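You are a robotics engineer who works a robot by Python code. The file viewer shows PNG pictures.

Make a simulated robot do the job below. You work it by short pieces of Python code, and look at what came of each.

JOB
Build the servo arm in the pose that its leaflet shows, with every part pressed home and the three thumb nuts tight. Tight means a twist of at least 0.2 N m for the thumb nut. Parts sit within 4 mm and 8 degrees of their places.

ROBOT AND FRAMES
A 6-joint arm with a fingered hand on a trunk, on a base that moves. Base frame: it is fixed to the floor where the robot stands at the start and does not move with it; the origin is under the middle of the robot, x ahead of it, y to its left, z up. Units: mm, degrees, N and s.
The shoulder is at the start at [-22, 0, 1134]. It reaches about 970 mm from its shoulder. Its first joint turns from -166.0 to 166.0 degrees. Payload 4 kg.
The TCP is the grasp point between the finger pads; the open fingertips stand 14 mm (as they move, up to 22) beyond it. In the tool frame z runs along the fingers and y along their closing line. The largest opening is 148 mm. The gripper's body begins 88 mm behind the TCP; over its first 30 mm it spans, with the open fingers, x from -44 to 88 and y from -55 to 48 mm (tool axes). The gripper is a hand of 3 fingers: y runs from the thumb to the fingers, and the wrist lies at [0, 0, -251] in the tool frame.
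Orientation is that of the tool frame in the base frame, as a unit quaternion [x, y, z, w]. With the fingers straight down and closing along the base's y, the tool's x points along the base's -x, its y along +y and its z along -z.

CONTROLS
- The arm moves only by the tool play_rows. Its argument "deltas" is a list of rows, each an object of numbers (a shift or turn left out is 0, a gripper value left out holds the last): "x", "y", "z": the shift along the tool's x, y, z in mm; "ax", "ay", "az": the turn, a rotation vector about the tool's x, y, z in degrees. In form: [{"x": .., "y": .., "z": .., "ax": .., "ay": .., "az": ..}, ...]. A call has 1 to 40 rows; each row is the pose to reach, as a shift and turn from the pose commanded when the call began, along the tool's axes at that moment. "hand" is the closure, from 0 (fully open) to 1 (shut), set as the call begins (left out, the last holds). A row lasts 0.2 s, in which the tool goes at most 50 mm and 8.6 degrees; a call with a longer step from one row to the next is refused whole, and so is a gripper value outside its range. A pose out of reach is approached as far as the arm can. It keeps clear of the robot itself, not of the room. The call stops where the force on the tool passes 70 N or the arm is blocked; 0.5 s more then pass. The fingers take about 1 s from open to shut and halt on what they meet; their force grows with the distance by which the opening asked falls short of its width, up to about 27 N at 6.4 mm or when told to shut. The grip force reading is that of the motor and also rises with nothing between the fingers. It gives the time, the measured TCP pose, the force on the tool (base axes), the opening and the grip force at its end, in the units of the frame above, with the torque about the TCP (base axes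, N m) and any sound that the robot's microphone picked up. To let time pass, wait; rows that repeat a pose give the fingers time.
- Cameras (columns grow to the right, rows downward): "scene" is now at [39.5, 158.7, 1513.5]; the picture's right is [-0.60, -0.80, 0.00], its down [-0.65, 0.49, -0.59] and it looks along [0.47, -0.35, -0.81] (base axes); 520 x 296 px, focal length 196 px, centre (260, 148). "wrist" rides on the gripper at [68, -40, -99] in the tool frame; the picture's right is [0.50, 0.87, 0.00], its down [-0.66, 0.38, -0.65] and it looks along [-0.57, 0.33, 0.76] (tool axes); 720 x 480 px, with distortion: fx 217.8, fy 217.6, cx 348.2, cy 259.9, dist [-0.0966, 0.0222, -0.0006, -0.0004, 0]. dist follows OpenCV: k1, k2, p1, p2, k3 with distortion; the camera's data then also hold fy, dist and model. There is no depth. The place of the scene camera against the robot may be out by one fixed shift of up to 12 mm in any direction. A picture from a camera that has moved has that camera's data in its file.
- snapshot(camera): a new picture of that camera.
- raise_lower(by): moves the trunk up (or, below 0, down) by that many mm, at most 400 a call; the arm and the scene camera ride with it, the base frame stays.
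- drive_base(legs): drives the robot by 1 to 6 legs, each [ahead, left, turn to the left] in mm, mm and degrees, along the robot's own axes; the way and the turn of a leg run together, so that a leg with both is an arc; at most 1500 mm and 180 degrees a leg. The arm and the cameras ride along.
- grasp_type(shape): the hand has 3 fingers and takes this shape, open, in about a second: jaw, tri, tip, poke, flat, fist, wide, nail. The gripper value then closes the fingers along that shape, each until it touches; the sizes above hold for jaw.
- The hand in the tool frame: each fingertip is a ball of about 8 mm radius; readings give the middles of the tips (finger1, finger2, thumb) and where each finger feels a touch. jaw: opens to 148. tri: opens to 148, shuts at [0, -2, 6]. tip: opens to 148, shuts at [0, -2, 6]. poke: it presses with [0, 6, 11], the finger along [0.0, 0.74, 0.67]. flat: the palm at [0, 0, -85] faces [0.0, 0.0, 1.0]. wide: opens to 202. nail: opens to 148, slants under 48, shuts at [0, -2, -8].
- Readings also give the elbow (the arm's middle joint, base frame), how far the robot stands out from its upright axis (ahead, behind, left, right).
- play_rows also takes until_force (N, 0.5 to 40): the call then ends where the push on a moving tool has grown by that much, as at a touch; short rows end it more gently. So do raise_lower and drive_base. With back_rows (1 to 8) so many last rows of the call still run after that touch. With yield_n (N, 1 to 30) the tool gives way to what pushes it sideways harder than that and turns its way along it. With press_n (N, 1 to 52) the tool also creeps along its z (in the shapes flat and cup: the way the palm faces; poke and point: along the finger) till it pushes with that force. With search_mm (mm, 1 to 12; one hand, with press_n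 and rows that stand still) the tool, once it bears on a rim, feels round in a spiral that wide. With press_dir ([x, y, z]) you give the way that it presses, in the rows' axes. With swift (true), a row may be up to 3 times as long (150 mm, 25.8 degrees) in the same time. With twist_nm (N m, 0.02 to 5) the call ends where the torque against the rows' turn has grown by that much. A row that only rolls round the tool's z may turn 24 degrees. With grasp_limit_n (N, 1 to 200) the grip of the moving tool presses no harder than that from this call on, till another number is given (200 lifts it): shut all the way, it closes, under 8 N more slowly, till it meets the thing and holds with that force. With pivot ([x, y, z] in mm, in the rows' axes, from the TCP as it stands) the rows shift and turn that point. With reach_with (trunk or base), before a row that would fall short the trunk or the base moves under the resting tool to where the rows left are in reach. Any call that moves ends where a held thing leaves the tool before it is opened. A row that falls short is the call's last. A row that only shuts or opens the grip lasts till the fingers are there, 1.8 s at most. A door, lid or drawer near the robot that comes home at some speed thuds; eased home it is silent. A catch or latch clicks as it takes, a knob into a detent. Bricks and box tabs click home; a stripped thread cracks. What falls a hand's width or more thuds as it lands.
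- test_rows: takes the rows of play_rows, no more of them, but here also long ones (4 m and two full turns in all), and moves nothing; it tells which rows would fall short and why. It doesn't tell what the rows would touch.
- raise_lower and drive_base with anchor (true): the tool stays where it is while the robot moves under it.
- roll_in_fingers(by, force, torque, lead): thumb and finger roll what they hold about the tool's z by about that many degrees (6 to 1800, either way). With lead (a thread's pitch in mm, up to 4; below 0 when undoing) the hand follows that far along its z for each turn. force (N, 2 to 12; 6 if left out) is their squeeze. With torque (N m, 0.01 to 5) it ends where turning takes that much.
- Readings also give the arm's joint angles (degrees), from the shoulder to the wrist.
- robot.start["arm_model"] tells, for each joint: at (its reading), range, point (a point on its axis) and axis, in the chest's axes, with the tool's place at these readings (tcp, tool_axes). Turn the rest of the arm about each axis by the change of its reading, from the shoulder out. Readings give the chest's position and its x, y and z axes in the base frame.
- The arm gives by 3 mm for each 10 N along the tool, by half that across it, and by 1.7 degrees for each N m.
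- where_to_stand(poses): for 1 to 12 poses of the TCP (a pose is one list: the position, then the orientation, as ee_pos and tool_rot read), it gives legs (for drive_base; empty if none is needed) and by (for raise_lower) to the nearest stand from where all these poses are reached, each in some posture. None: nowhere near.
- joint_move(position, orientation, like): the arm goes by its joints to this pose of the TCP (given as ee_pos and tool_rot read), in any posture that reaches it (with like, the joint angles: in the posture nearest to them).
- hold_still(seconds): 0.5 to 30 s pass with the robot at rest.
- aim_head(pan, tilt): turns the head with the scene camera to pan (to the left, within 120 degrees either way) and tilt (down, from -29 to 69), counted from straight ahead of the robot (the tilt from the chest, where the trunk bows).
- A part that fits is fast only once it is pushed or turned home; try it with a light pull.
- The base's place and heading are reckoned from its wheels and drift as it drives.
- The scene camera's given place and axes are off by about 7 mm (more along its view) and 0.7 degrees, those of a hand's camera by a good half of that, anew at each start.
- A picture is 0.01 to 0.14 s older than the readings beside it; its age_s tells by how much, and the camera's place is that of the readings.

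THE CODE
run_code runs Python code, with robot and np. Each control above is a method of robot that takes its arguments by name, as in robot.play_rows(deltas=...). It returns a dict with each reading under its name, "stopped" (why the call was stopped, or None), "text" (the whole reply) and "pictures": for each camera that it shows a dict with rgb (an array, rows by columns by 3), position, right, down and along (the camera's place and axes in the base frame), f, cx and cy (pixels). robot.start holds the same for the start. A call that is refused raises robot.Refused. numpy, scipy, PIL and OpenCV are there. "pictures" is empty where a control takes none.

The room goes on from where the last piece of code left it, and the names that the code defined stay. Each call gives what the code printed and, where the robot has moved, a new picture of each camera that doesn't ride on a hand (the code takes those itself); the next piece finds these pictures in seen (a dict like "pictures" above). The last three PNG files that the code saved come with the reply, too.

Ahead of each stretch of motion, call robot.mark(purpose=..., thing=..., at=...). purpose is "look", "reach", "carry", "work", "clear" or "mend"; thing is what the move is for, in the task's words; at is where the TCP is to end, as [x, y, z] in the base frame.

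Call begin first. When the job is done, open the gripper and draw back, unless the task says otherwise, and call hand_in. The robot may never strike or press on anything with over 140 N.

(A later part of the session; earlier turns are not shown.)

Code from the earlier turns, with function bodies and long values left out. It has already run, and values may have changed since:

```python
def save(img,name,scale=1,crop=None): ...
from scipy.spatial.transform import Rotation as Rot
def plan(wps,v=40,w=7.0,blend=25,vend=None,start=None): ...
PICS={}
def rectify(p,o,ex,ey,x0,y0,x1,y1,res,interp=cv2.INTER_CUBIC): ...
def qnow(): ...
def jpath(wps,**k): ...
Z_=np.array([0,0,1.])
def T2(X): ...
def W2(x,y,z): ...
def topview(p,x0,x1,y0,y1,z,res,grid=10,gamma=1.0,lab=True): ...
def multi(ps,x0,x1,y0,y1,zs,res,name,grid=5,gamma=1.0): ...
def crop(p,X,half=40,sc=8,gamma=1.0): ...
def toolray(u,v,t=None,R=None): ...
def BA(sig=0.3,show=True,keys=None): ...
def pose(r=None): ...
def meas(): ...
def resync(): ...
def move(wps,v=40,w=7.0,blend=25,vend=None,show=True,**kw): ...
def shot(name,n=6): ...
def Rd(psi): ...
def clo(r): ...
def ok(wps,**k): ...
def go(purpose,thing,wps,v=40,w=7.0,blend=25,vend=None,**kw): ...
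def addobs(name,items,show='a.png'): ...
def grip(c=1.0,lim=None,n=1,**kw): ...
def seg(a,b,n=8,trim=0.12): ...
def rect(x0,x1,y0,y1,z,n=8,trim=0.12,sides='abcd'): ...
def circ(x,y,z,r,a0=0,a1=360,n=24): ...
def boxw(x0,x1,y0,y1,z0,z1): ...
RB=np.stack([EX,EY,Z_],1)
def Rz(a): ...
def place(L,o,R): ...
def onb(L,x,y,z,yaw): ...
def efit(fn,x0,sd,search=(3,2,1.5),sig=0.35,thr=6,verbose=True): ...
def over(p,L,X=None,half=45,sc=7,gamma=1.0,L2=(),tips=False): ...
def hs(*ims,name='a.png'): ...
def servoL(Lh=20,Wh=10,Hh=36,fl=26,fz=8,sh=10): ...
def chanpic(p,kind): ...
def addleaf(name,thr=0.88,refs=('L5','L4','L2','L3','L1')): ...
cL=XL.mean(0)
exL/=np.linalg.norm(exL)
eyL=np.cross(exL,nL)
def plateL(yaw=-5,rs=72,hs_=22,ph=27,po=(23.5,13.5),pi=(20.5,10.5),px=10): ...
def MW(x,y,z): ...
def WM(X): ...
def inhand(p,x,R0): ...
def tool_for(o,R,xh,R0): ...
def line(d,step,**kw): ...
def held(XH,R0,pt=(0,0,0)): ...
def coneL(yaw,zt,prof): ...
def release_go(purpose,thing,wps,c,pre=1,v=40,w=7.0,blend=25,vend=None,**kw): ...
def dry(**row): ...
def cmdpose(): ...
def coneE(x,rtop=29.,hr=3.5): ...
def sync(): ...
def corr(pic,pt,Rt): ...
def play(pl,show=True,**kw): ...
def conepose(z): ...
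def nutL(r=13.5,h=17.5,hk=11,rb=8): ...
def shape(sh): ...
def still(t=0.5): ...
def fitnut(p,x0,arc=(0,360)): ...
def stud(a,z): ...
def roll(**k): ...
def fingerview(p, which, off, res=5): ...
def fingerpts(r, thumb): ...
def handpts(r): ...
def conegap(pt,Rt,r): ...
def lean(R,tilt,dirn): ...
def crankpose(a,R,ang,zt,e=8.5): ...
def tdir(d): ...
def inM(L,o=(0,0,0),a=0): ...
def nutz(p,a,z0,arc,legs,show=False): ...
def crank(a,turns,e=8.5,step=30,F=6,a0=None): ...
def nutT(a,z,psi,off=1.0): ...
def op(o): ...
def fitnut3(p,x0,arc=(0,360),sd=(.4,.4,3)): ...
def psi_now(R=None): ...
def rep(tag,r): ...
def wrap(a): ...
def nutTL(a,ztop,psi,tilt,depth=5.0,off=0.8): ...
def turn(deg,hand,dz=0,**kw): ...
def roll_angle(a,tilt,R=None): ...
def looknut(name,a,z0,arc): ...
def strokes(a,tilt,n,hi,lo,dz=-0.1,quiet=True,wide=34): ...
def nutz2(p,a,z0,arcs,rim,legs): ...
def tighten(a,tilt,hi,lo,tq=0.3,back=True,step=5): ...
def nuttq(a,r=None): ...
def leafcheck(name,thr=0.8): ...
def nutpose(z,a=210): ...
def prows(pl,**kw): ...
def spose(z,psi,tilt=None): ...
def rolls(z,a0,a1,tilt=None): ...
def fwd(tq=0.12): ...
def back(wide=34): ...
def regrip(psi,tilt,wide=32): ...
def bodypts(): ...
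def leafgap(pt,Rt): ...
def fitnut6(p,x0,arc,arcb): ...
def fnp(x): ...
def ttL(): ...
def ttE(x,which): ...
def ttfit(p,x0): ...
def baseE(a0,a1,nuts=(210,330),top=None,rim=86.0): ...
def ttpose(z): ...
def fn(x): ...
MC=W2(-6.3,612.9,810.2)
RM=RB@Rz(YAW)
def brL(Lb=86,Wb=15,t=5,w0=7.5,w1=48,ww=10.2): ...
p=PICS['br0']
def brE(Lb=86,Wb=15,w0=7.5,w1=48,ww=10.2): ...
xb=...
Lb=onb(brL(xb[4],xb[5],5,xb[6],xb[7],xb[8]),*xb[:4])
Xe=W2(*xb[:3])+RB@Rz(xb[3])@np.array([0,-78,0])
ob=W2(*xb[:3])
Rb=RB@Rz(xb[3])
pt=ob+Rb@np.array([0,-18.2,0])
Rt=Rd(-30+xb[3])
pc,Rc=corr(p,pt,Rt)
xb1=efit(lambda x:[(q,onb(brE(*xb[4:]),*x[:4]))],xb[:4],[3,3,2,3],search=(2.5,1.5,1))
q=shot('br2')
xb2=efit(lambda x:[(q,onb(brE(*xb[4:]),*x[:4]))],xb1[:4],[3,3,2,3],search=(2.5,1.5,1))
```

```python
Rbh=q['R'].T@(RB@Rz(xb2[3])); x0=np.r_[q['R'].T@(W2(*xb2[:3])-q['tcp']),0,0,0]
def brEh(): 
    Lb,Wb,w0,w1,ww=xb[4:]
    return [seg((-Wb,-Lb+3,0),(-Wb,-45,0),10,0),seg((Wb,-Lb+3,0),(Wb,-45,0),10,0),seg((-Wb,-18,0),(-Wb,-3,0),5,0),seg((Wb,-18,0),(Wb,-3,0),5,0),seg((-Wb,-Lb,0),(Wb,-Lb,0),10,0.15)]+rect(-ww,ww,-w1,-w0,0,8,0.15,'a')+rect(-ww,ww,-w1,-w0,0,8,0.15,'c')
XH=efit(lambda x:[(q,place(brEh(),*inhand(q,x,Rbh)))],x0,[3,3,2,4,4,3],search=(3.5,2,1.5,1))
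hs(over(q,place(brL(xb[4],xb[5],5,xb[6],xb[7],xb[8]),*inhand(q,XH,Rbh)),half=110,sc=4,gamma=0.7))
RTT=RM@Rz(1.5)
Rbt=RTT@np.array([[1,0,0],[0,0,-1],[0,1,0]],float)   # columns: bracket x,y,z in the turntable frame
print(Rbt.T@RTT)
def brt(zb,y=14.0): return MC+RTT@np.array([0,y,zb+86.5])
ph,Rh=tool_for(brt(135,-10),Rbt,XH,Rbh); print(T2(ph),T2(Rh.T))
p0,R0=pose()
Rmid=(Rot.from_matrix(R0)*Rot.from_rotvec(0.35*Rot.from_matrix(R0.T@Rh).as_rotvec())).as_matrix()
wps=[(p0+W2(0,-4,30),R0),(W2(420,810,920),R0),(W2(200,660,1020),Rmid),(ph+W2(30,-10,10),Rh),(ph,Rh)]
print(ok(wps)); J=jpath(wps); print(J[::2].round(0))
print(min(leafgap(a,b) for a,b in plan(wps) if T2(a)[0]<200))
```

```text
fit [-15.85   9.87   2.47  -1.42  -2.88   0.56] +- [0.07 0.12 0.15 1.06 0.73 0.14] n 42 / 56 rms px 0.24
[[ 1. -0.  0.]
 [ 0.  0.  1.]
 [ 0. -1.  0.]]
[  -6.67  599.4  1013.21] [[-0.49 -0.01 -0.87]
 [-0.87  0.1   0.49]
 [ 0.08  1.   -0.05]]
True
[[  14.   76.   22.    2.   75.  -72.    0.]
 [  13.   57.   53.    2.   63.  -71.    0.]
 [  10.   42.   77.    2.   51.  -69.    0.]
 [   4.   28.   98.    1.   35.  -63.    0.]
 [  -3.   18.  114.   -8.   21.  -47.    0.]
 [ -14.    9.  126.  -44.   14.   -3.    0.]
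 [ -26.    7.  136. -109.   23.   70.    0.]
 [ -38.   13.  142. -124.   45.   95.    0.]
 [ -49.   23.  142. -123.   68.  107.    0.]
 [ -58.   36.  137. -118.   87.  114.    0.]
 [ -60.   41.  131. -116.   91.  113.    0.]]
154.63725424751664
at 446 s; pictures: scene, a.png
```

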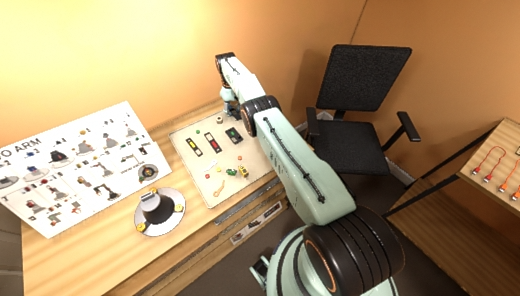

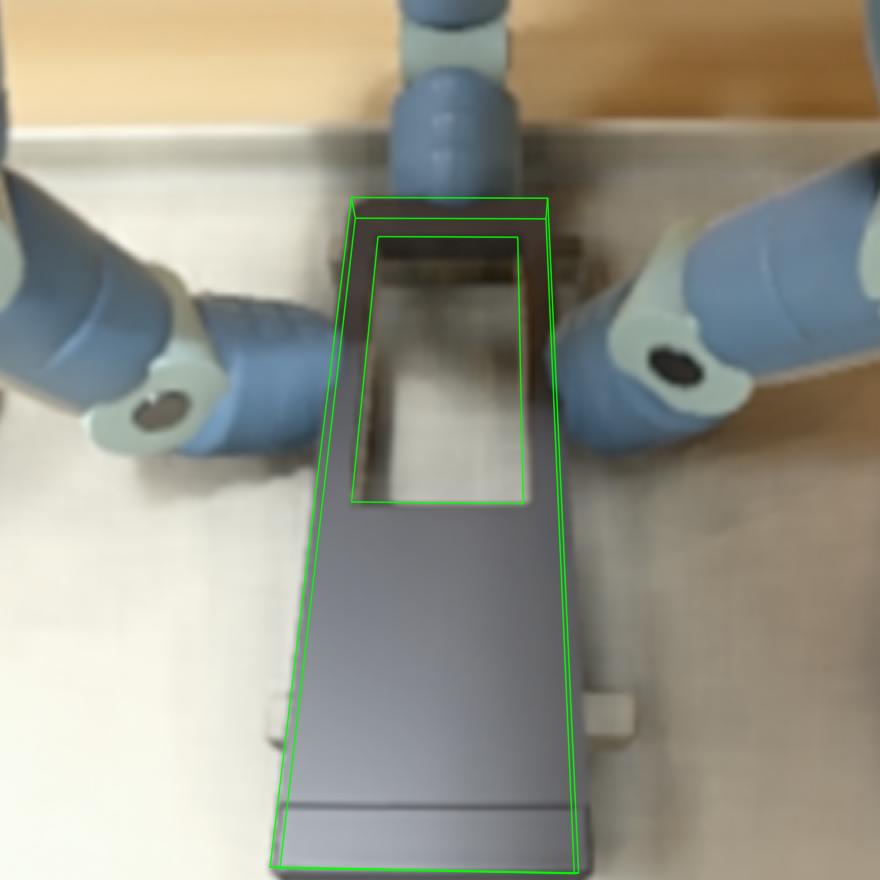

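```python
def Rint(R0,R1,t): return (Rot.from_matrix(R0)*Rot.from_rotvec(t*Rot.from_matrix(R0.T@R1).as_rotvec())).as_matrix()
for mid,t in [((200,660,1020),0.35),((130,660,1000),0.1),((100,650,1000),0.15),((160,660,980),0.1),((100,680,990),0.25)]:
    wps=[(p0+W2(0,-4,30),R0),(W2(420,820,910),R0),(W2(*mid),Rint(R0,Rh,t)),(ph,Rh)]
    J=jpath(wps,blend=45); print(mid,t,len(J),'minJ5',np.abs(J[:,4]).min().round(),'max step',np.abs(np.diff(J[:,:6],axis=0)).max(0).round(),min(leafgap(a,b) for a,b in plan(wps,blend=45) if T2(a)[0]<200).round())
```

```text
(200, 660, 1020) 0.35 21 minJ5 14.0 max step [ 6. 10. 17. 35. 12. 39.] 153.0
(130, 660, 1000) 0.1 25 minJ5 24.0 max step [ 5. 10. 17. 25. 10. 27.] 96.0
(100, 650, 1000) 0.15 25 minJ5 26.0 max step [ 5. 10. 17. 23. 10. 25.] 92.0
(160, 660, 980) 0.1 24 minJ5 21.0 max step [ 5. 10. 17. 28. 10. 31.] 102.0
(100, 680, 990) 0.25 24 minJ5 23.0 max step [ 5. 10. 17. 25. 10. 27.] 77.0
at 446 s; pictures: none, as the robot has not moved
```

```python
go('carry','shoulder bracket',[(p0+W2(0,-3,25),R0),(W2(440,845,880),R0)],v=25,vend=20)
q=shot('br3')
XH=efit(lambda x:[(q,place(brEh(),*inhand(q,x,Rbh)))],XH+[0,0,0,0,0,-1],[3,3,2,4,4,3],search=(5,4,3,2,1.5,1))
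hs(over(q,place(brL(xb[4],xb[5],5,xb[6],xb[7],xb[8]),*inhand(q,XH,Rbh)),half=120,sc=4,gamma=0.7),crop(q,inhand(q,XH,Rbh)[0]+inhand(q,XH,Rbh)[1]@[0,-40,0],120,4,0.7)[0])
```

```text
t 447.4 bench [438.7  843.72 881.63] off [-1.3  -1.28  1.63] [ 0.2  -0.02 -0.1 ] F [-0.62 -0.69 -0.5 ] T [ 0.   -0.02  0.  ] open 32.1 gf 16.5
    fingertips: [[19.6, 11.8, 5.1], [-17.4, 9.6, 3.8], [0.7, -22.4, 4.4]]
    touch: [[18.1, 7.7, 5.4], [-11.9, 7.9, 5.4], [3.0, -17.7, 4.3]]
    joint angles: [12.3, 58.5, 0.0, 51.4, 1.7, 62.9, -70.8]
fit [-13.71   8.7    1.21  -3.02   0.29  -0.86] +- [0.06 0.09 0.29 1.4  0.89 0.09] n 50 / 56 rms px 0.19
at 447 s; pictures: scene, a.png
```

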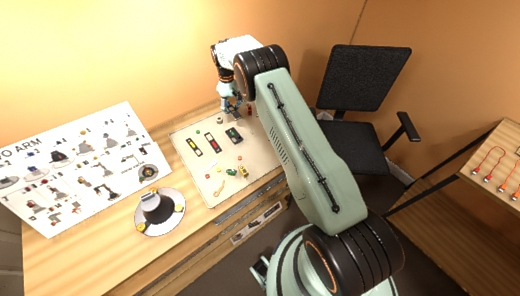

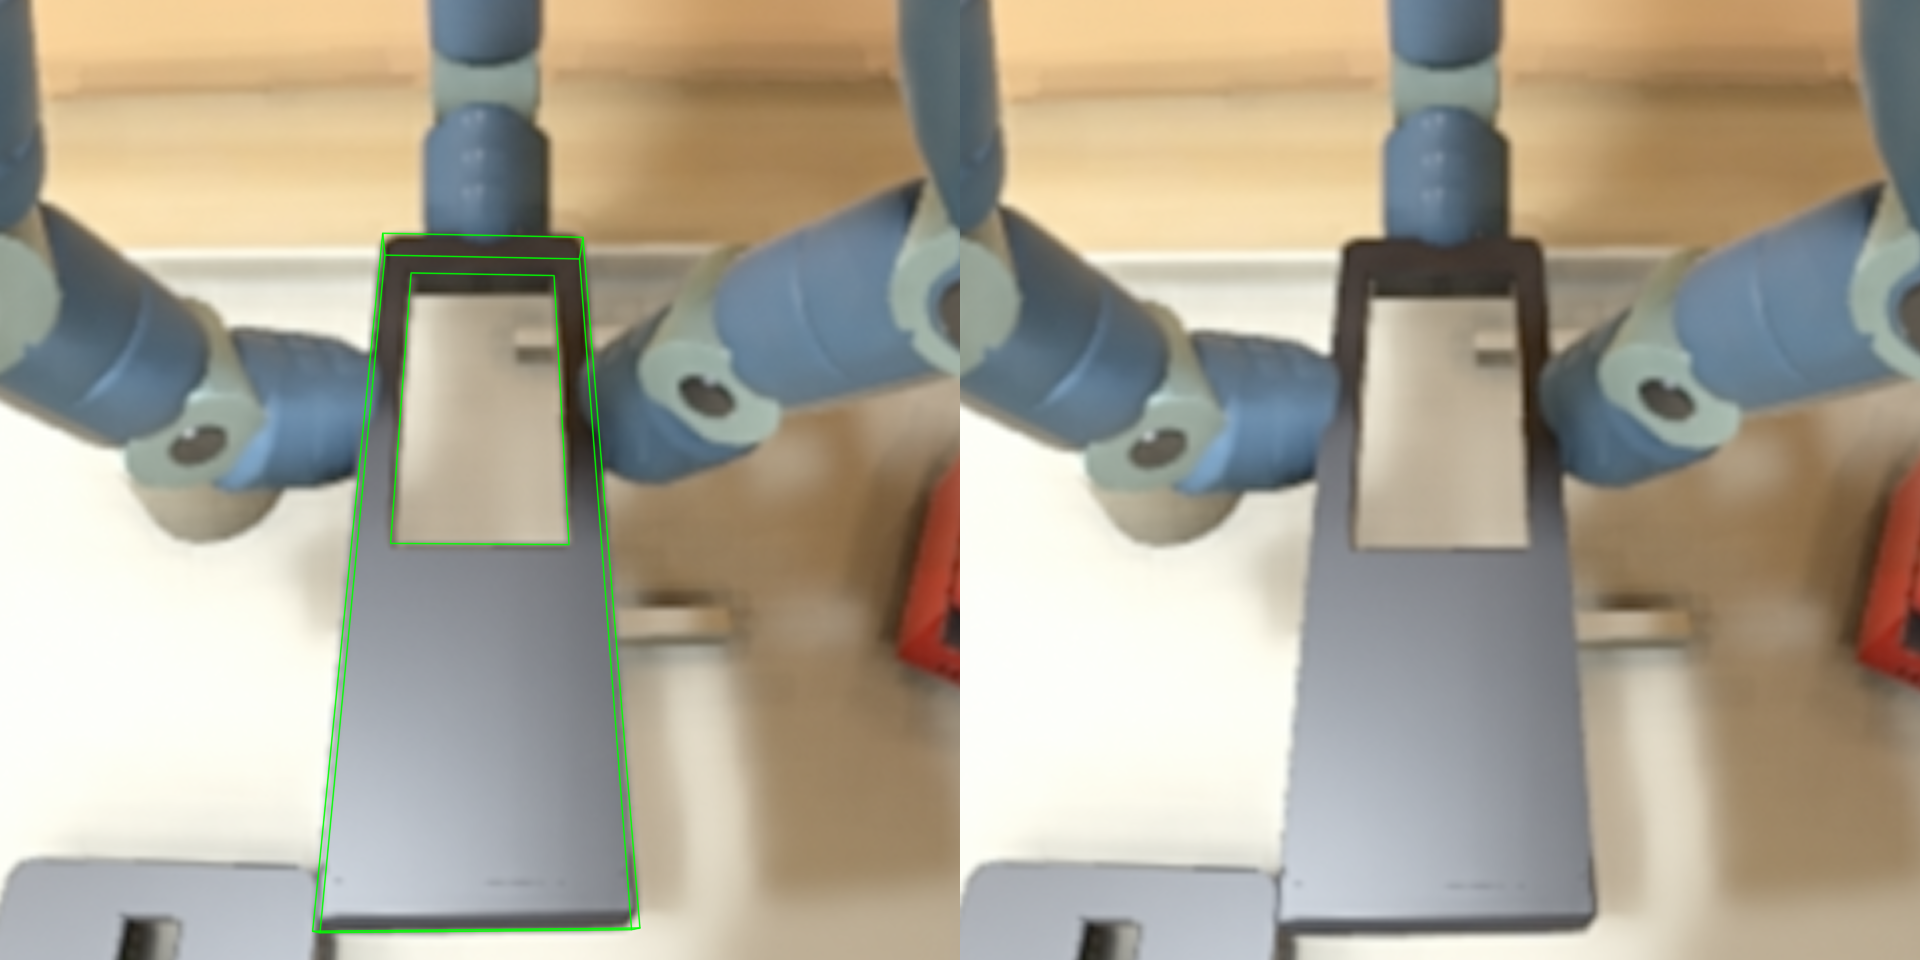

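```python
def brE2(d,hand=False):
    Lb,Wb,w0,w1,ww,t=d
    L=[seg((s*Wb,-Lb+3,0),(s*Wb,-44 if hand else -3,0),10,0) for s in(-1,1)]
    if hand: L+=[seg((s*Wb,-16,0),(s*Wb,-4,0),4,0) for s in(-1,1)]
    L+=[seg((s*8,0,0),(s*12,0,0),3,0) for s in(-1,1)]
    L+=[seg((-Wb,-Lb,-t/2),(Wb,-Lb,-t/2),10,0.15),seg((-ww,-w1,0),(ww,-w1,0),10,0.12)]
    L+=[seg((-ww,-w0,-t),(ww,-w0,-t),10,0.12)]+[seg((s*ww,-w1+4,-t),(s*ww,-w0-3,-t),8,0) for s in(-1,1)]
    return L
p0_,p1_=PICS['br0'],PICS['br1']
def fn(x):
    d=[x[0],15,x[1],x[2],x[3],x[4]]
    return [(p0_,onb(brE2(d)[:6],*x[5:9])),(p1_,onb(brE2(d,True)[:8],*x[9:13])),(q,place(brE2(d,True),*inhand(q,x[13:],Rbh)))]
xx=efit(fn,np.r_[86,7.6,48.3,10.3,5,465.7,895.2,818,-2.1,465.4,896.2,819,-2,XH[:3],-1,-1,XH[5]],np.r_[1,.5,1,.3,.3,2,2,2,2,2,2,2,2,2,2,2,3,3,2],search=(2,1.5,1,1))
dbr=[xx[0],15,*xx[1:5]];XH=xx[13:]
print(dbr,XH)
hs(over(q,place(brE2(dbr,True),*inhand(q,XH,Rbh)),half=100,sc=5,gamma=0.7),over(p1_,onb(brE2(dbr,True),*xx[9:13]),half=100,sc=5,gamma=0.7))
Rh_=Rot.from_rotvec(XH[3:],degrees=True); print('pitch,roll,yaw in bracket frame',Rbh.T@XH[3:])
```

```text
fit [ 85.64   7.5   48.06  10.75   4.91 465.51 894.91 818.08  -1.89 465.36 896.02 818.99  -1.95 -12.96   8.21   0.24  -1.16  -1.03  -0.75] +- [0.18 0.24 0.14 0.07 0.27 0.13 0.2  0.27 0.14 0.1  0.19 0.18 0.1  0.17 0.13 0.25 0.49 0.36 0.07] n 170 / 180 rms px 0.19
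[np.float64(85.63707518903989), 15, np.float64(7.497667158107862), np.float64(48.05926751308005), np.float64(10.748481409880768), np.float64(4.91361969622682)] [-12.96   8.21   0.24  -1.16  -1.03  -0.75]
pitch,roll,yaw in bracket frame [1.47 0.49 0.75]
at 447 s; pictures: a.png
```

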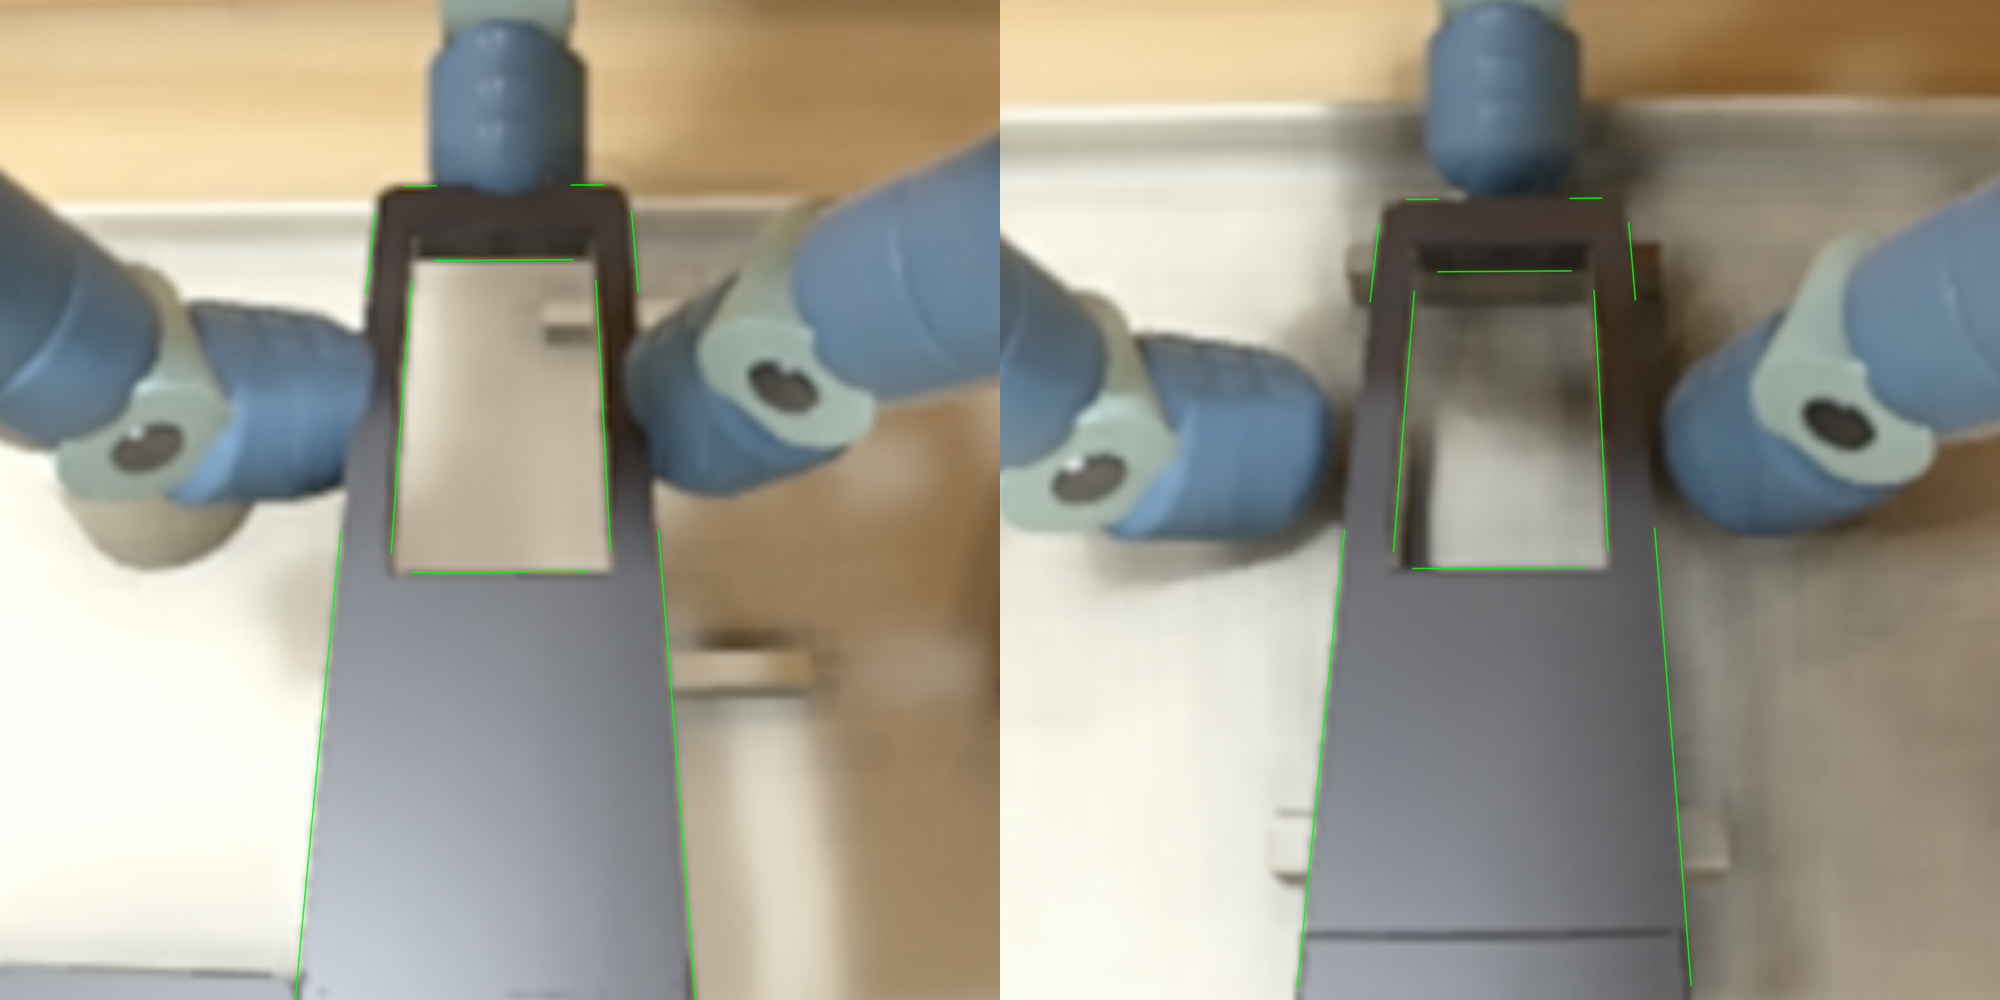

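```python
ph,Rh=tool_for(brt(110,14),Rbt,XH,Rbh)
p0,R0=pose()
wps=[(W2(330,760,950),R0),(W2(130,660,1000),Rint(R0,Rh,0.15)),(MW(45,10,192),Rint(R0,Rh,0.55))]
print(min(leafgap(a,b) for a,b in plan(wps,blend=45) if T2(a)[0]<200)); print(jpath(wps+[(ph,Rh)],blend=45)[::2].round())
go('carry','shoulder bracket',wps,blend=45)
q=shot('br4'); save(q['rgb'],'b.png',2)
L=place(boxw(-19,19,10,23,81,100.7)+rect(-15,15,13.95,19.07,100.7,2,0)+[circ(0,0,81,30,n=40),circ(0,0,74.5,29,n=40)],MC,RTT)
hs(over(q,L,half=60,sc=7,gamma=0.7),crop(q,np.vstack(L).mean(0),60,7,0.7)[0])
```

```text
99.7683983634303
[[  12.   56.   55.    2.   62.  -70.    0.]
 [   8.   45.   72.    1.   56.  -66.    0.]
 [   3.   35.   86.    0.   51.  -61.    0.]
 [  -5.   27.   98.   -2.   43.  -52.    0.]
 [ -14.   21.  107.   -8.   37.  -38.    0.]
 [ -24.   16.  114.  -22.   30.  -16.    0.]
 [ -34.   14.  124.  -64.   24.   32.    0.]
 [ -44.   16.  130.  -99.   36.   75.    0.]
 [ -51.   24.  132. -112.   53.   96.    0.]
 [ -54.   34.  131. -117.   71.  107.    0.]
 [ -56.   43.  127. -119.   86.  113.    0.]
 [ -56.   47.  125. -119.   92.  114.    0.]]
t 451.2 bench [  38.53  616.2  1002.39] off [-1.02 -1.46  0.19] [-0.16  0.08  0.14] F [ 0.17  0.22 -0.4 ] T [ 0.   -0.01 -0.02] open 32.7 gf 15.5
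    fingertips: [[19.6, 10.8, 5.0], [-15.9, 9.4, 4.3], [0.7, -22.4, 4.4]]
    touch: [[18.6, 6.4, 4.8], [-11.8, 7.0, 4.1], [1.6, -19.2, 5.2]]
    joint angles: [-47.6, 18.4, 0.0, 130.9, -103.7, 41.5, 83.4]
at 451 s; pictures: scene, b.png, a.png
```

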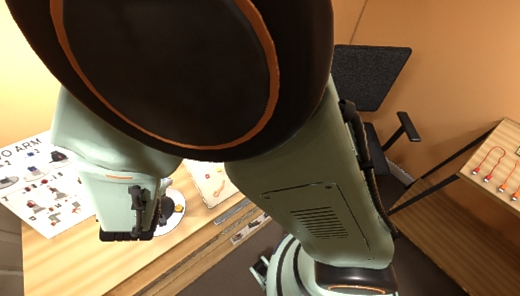

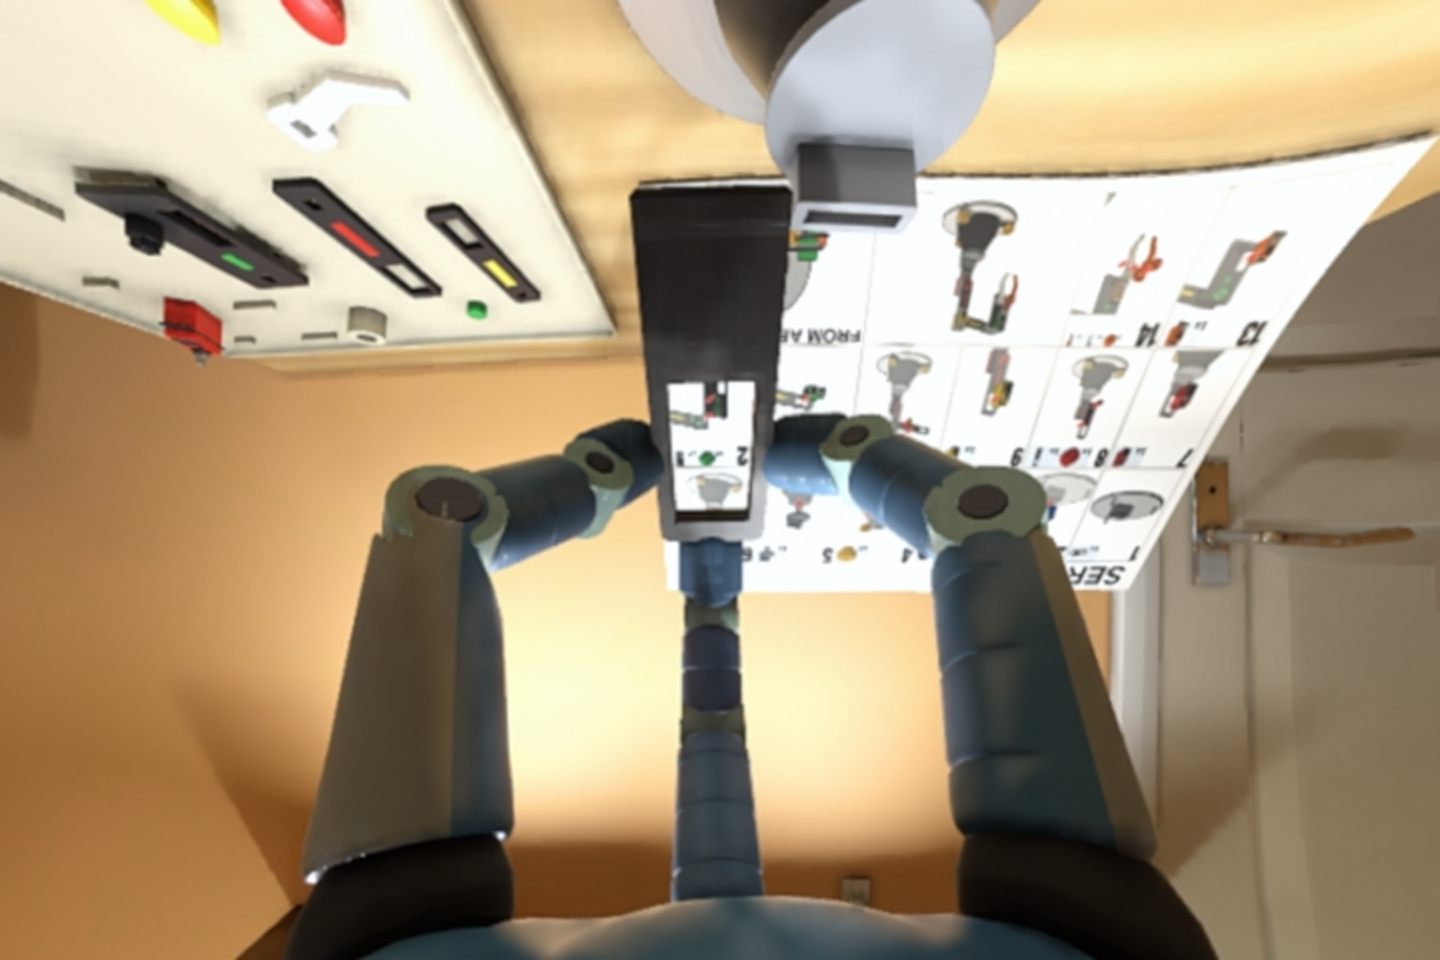

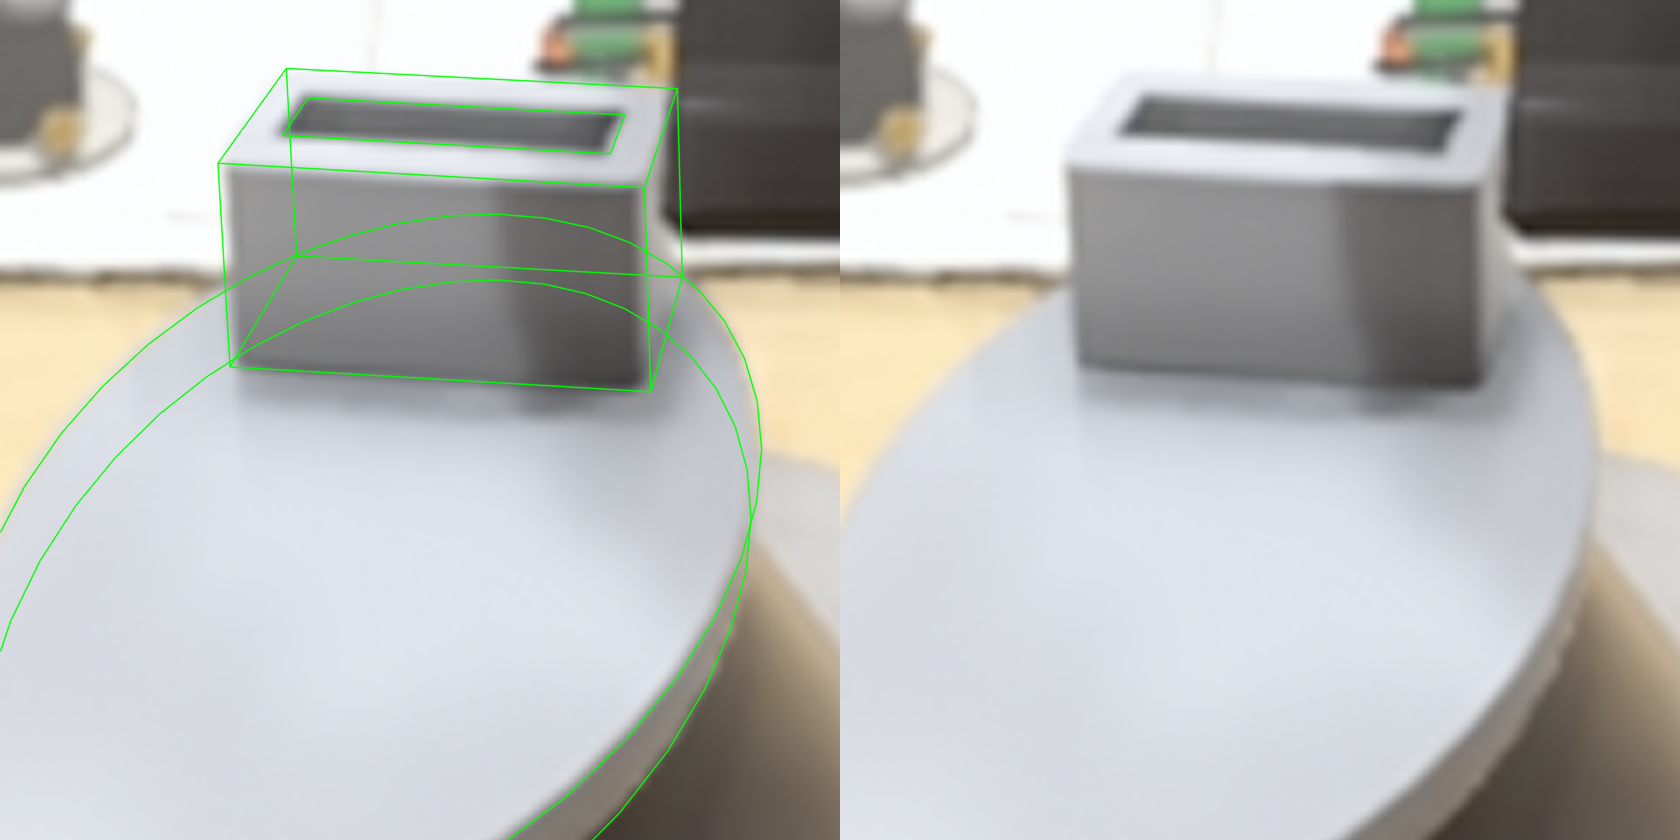

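```python
XH4=efit(lambda x:[(q,place(brE2(dbr,True),*inhand(q,x,Rbh)))],XH+[1,-.6,-1,0,0,0],[3,3,3,4,4,3],search=(6,4,3,2,1.5,1))
print('pitch,roll,yaw',Rbh.T@XH4[3:])
def slotE(): return rect(-15.3,15.3,13.85,19.15,100.7,8,0.15,'ac')+rect(-15.3,15.3,13.85,19.15,100.7,3,0.25,'bd')+rect(-19,19,10,23,100.7,8,0.15,'a')+rect(-19,19,10,23,81,8,0.15,'a')+[circ(0,0,81,30,-50,20,12),circ(0,0,81,30,160,220,12)]
xs=efit(lambda x:[(q,place(slotE(),MC+RTT@x[:3],RTT@Rz(x[3])))],[0,0,0,0],[1,1,0.5,1],search=(2,1.5,1))
o_,R_=inhand(q,XH4,Rbh)
hs(over(q,place(brE2(dbr,True),o_,R_),o_+R_@[0,-40,0],half=110,sc=4,gamma=0.7,tips=True),crop(q,o_+R_@[0,-40,0],110,4,0.7)[0])
```

```text
fit [-11.89   7.38  -0.08  -0.95  -2.51  -1.26] +- [0.05 0.07 0.11 0.49 0.3  0.07] n 78 / 80 rms px 0.19
pitch,roll,yaw [ 2.65 -0.43  1.26]
fit [-0.4  -0.12  0.11  0.2 ] +- [0.08 0.15 0.14 0.34] n 61 / 62 rms px 0.24
at 451 s; pictures: a.png
```

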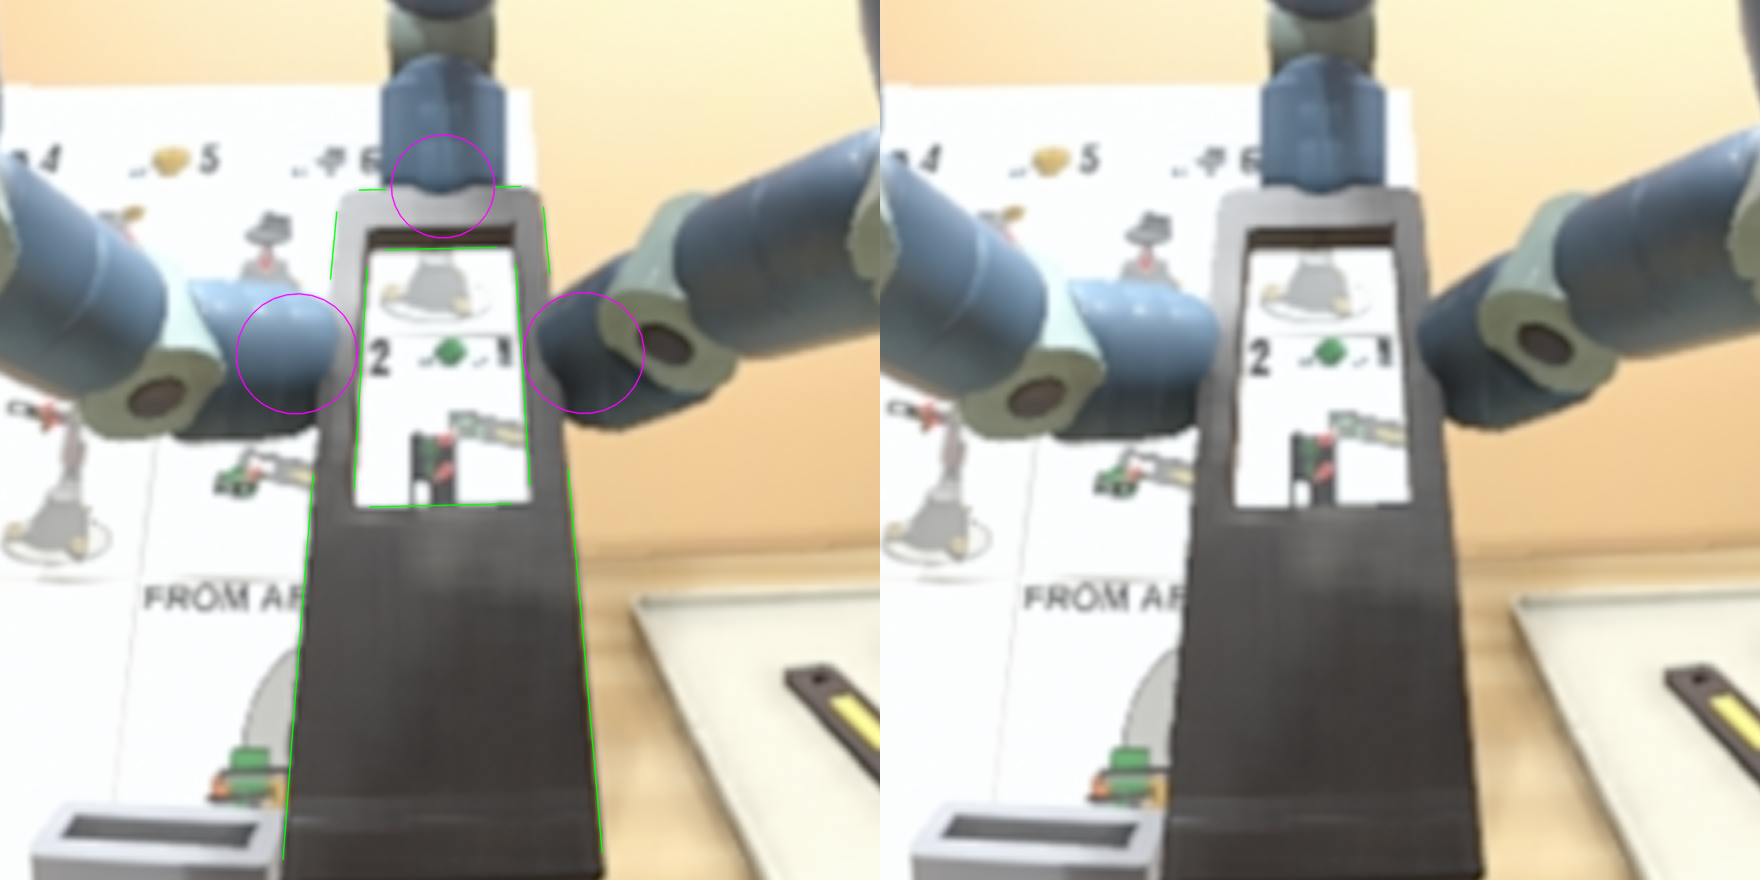

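```python
def brt(zb,y=14.0,x=-0.3): return MC+RTT@np.array([x,y,zb+dbr[0]])
ph,Rh=tool_for(brt(107),Rbt,XH4,Rbh)
go('carry','shoulder bracket',[(ph+W2(3,0,7),Rh),(ph,Rh)],v=30,blend=15)
q=shot('br5')
XH5=efit(lambda x:[(q,place(brE2(dbr,True),*inhand(q,x,Rbh)))],XH4,[3,3,3,4,4,3],search=(4,3,2,1.5,1))
print('pitch,roll,yaw',Rbh.T@XH5[3:])
o_,R_=inhand(q,XH5,Rbh)
print('tongue',RTT.T@(o_+R_@[0,-dbr[0],-2.5]-MC),Rot.from_matrix(RTT.T@R_@Rbt.T@RTT).as_rotvec(degrees=True))
L=place(boxw(-19,19,10,23,81,100.7)+rect(-15,15,13.95,19.07,100.7,2,0),MC,RTT)
Xc=MC+RTT@[0,10,105]
hs(over(q,L+place(brE2(dbr,True),o_,R_),Xc,half=70,sc=6,gamma=0.7),crop(q,Xc,70,6,0.7)[0])
```

```text
t 453.2 bench [ -6.18 624.9  989.46] off [-0.92 -1.42  0.61] [-0.02  0.12  0.1 ] F [ 0.27  0.24 -0.8 ] T [ 0.01 -0.01 -0.01] open 32.8 gf 15.8
    fingertips: [[19.6, 10.8, 5.0], [-17.3, 9.3, 4.2], [0.7, -22.4, 4.4]]
    touch: [[16.1, 6.4, 4.9], [-11.5, 5.9, 5.1], [1.8, -18.8, 4.8]]
    joint angles: [-56.3, 46.6, 0.0, 125.6, -119.8, 90.7, 115.1]
fit [-12.15   6.47   0.08  -2.04  -1.62   0.23] +- [0.05 0.08 0.11 0.51 0.32 0.07] n 74 / 80 rms px 0.19
pitch,roll,yaw [ 2.42  0.96 -0.24]
tongue [ -2.25  15.02 107.2 ] [-0.22  1.64  1.49]
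at 453 s; pictures: scene, a.png
```

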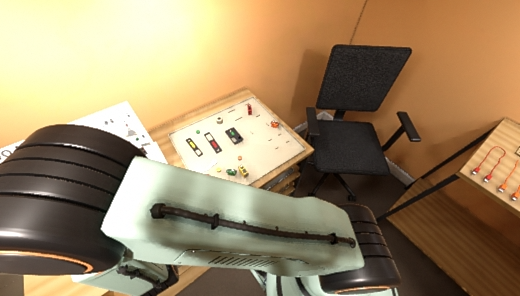

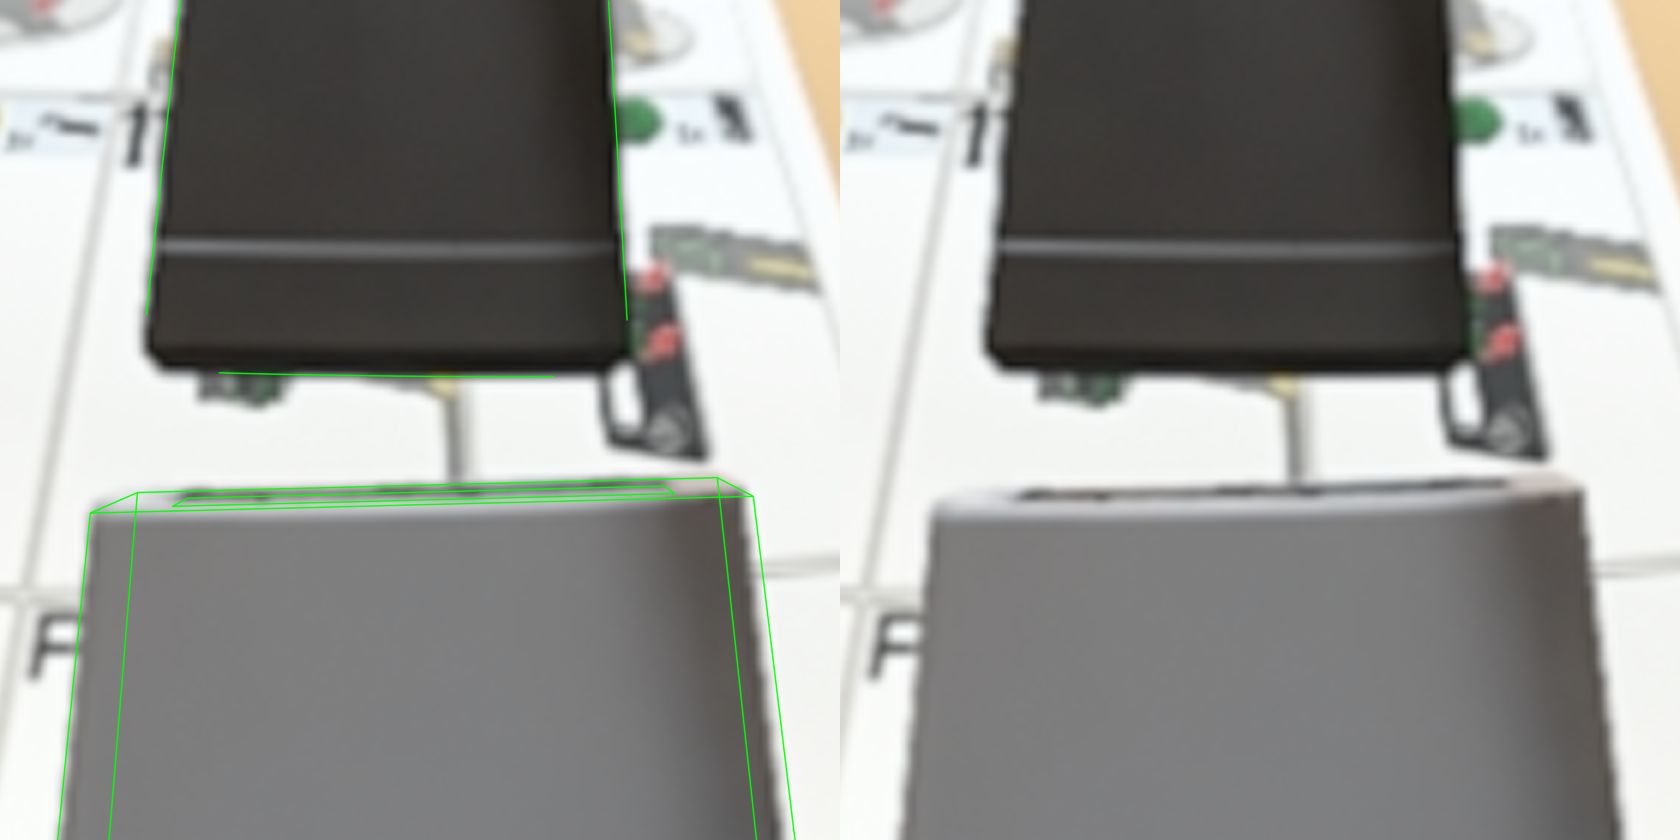

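```python
XHu=XH5.copy(); e=Rbh.T@XH5[3:]; e[1]=0.5; XHu[3:]=Rbh@e
pt,Rt=tool_for(brt(103.5,14.0,-0.25),Rbt,XHu,Rbh)
pc,Rc=corr(q,pt,Rt); print(T2(pc-pose()[0]))
robot.mark(purpose='carry',thing='shoulder bracket',at=[float(x) for x in pc-18*Z_])
p0,R0=pose()
pl=[((p0+pc)/2+0.7*Z_,Rint(R0,Rc,0.5)),(pc,Rc)]+[(pc-Z_*d,Rc) for d in [1.5,3,4.5,6,8,10,12,14,16,18,20,22,24]]
r=play(pl,until_force=6)
q=shot('br6')
XH6=efit(lambda x:[(q,place(brE2(dbr,True)[2:6]+brE2(dbr,True)[7:]+[seg((s*15,-62,0),(s*15,-44,0),6,0) for s in(-1,1)],*inhand(q,x,Rbh)))],XH5,[3,3,3,4,4,3],search=(4,3,2,1.5,1))
o_,R_=inhand(q,XH6,Rbh)
print('tongue',RTT.T@(o_+R_@[0,-dbr[0],-2.5]-MC),Rot.from_matrix(RTT.T@R_@Rbt.T@RTT).as_rotvec(degrees=True))
Xc=MC+RTT@[0,10,125]
hs(over(q,L+place(brE2(dbr,True),o_,R_),Xc,half=110,sc=4,gamma=0.7),crop(q,Xc,110,4,0.7)[0])
```

```text
[-0.02  1.19 -3.69]
t 456.5 bench [ -5.91 626.74 962.56] off [-0.63 -0.77  1.4 ] [ 0.04  0.21 -0.12] F [0.74 0.5  3.3 ] T [ 0.07  0.05 -0.02] open 33.5 gf 11.8
    fingertips: [[19.6, 11.7, 5.0], [-17.2, 10.0, 4.9], [0.7, -22.4, 4.4]]
    touch: [[17.5, 6.5, 5.1], [-13.7, 7.1, 4.5], [2.8, -18.5, 5.4]]
    joint angles: [-56.0, 51.3, 0.0, 122.6, -118.7, 91.9, 115.1]
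fit [-12.57   7.2    0.29  -1.64  -2.28  -0.12] +- [0.11 0.11 0.17 0.5  0.33 0.11] n 59 / 62 rms px 0.21
tongue [-0.17 18.36 81.08] [ 0.39 -0.26 -0.47]
at 456 s; pictures: scene, a.png
```

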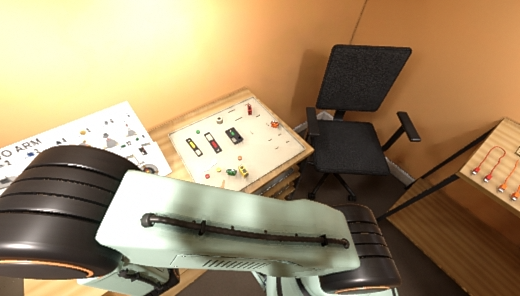

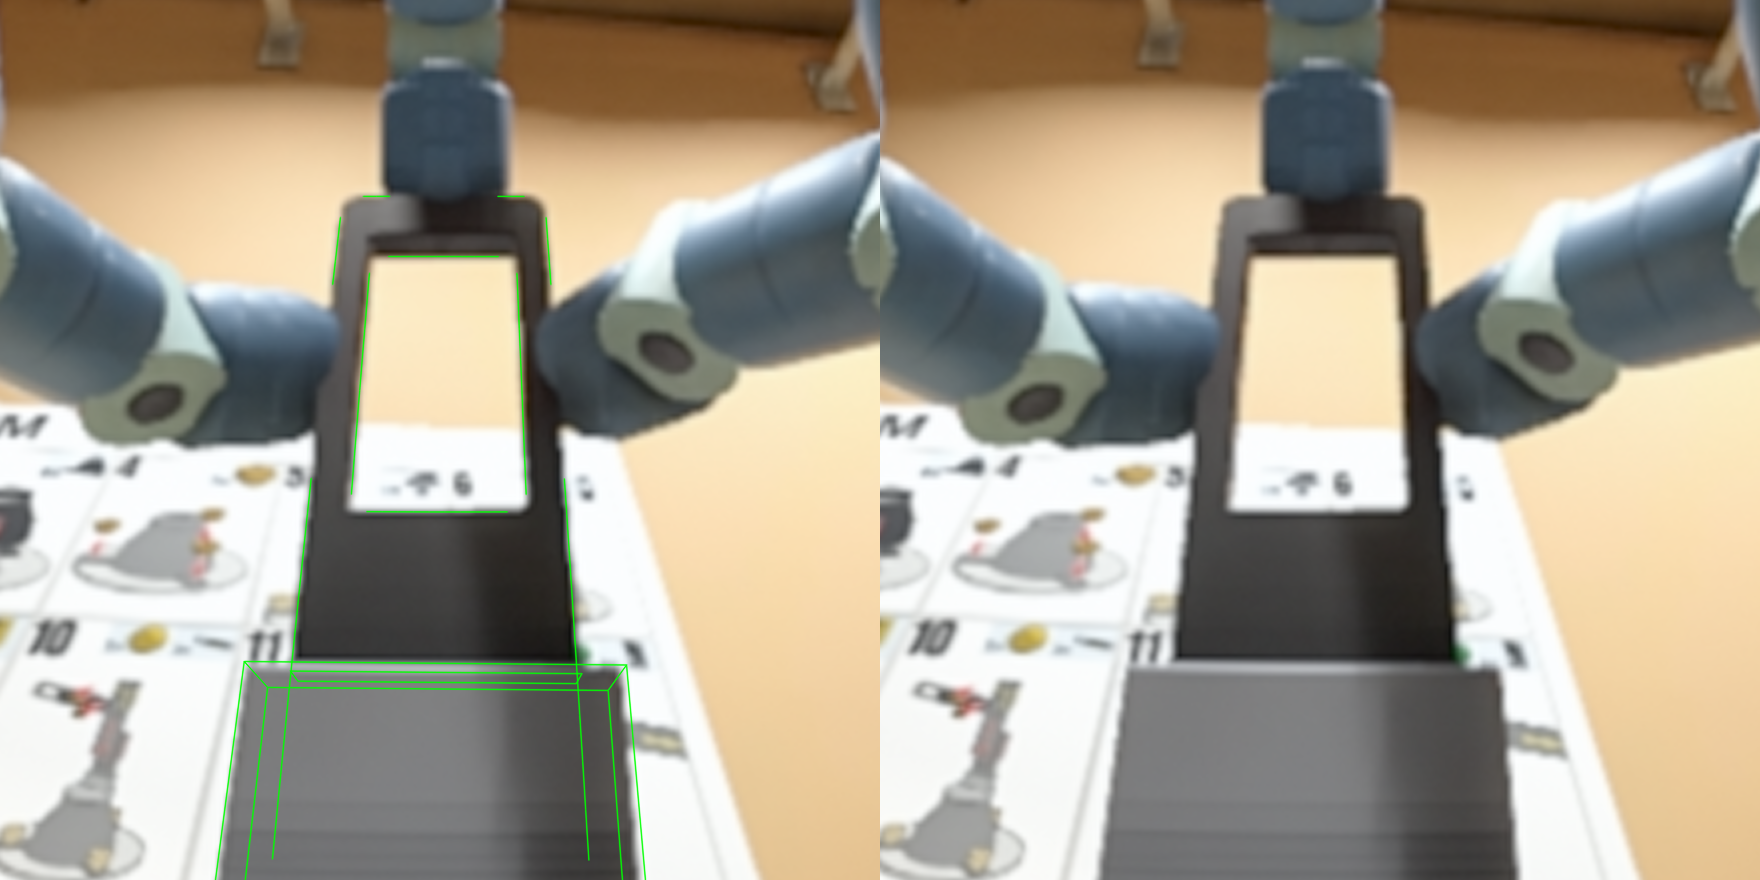

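```python
robot.mark(purpose='work',thing='shoulder bracket',at=[float(x) for x in pose()[0]-4*Z_])
r=line(-4*Z_,1,until_force=8)
```

```text
t 457.9 bench [ -6.02 626.78 962.8 ] off [-0.81 -0.89  1.63] [ 0.46  0.29 -0.12] F [ 0.31 -0.06  3.2 ] T [ 0.01  0.02 -0.01] open 33.5 gf 15.9
    fingertips: [[19.6, 11.7, 5.0], [-17.3, 10.4, 3.6], [0.7, -22.4, 4.4]]
    touch: [[17.0, 6.0, 5.4], [-12.3, 6.9, 4.8], [2.4, -19.1, 4.9]]
    joint angles: [-56.0, 51.5, 0.0, 122.5, -118.8, 92.3, 115.3]
    stopped in row 4: the force on the tool changed by as much as was asked; the commanded pose now lies on the row's line, as far along as the tool got
at 458 s; pictures: scene
```

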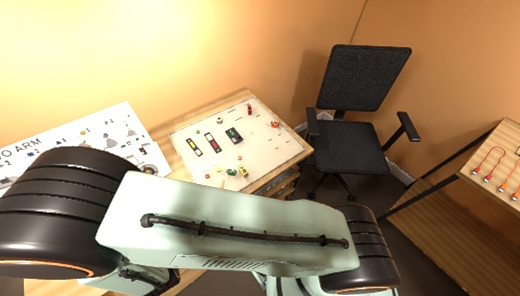

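```python
print(r['text'])
a=rectify(PICS['L3'],cL,exL,eyL,-200,10,-150,72,14)
b=rectify(PICS['L2'],cL,exL,eyL,130,-90,190,-12,11)
hs(a,b)
```

```text
time_s: 457.9
ee_pos: [622.9, -76.6, 962.5]
tool_rot: [0.265, 0.668, 0.101, 0.688]
wrist_force: [-0.1, -0.3, 3.2]
torque: [0.02, -0.01, -0.01]
opening: 33.5
grip_force: 15.9
shape: tip
fingertips: [[19.6, 11.7, 5.0], [-17.3, 10.4, 3.6], [0.7, -22.4, 4.4]]
touch: [[17.0, 6.0, 5.4], [-12.3, 6.9, 4.8], [2.4, -19.1, 4.9]]
joint angles: [-56.0, 51.5, 0.0, 122.5, -118.8, 92.3, 115.3]
elbow: [371.9, -81.3, 1313.9]
joints allow a turn about the tool's z of: [50.0, -280.0]
trunk travel left (down, up): [-282.0, 35.0]
robot x, y, heading: [159.7, -317.7, -7.6]
stands out: [445.0, 273.0, 373.0, 260.0]
chest position: [107.9, -308.4, 1137.5]
chest axes: [[0.9834, -0.1323, -0.1242], [0.1333, 0.9911, 0.0001], [0.1231, -0.0167, 0.9923]]
head pan, tilt: [-37.1, 54.0]
stopped in row 4: the force on the tool changed by as much as was asked; the commanded pose now lies on the row's line, as far along as the tool got
at 458 s; pictures: a.png
```

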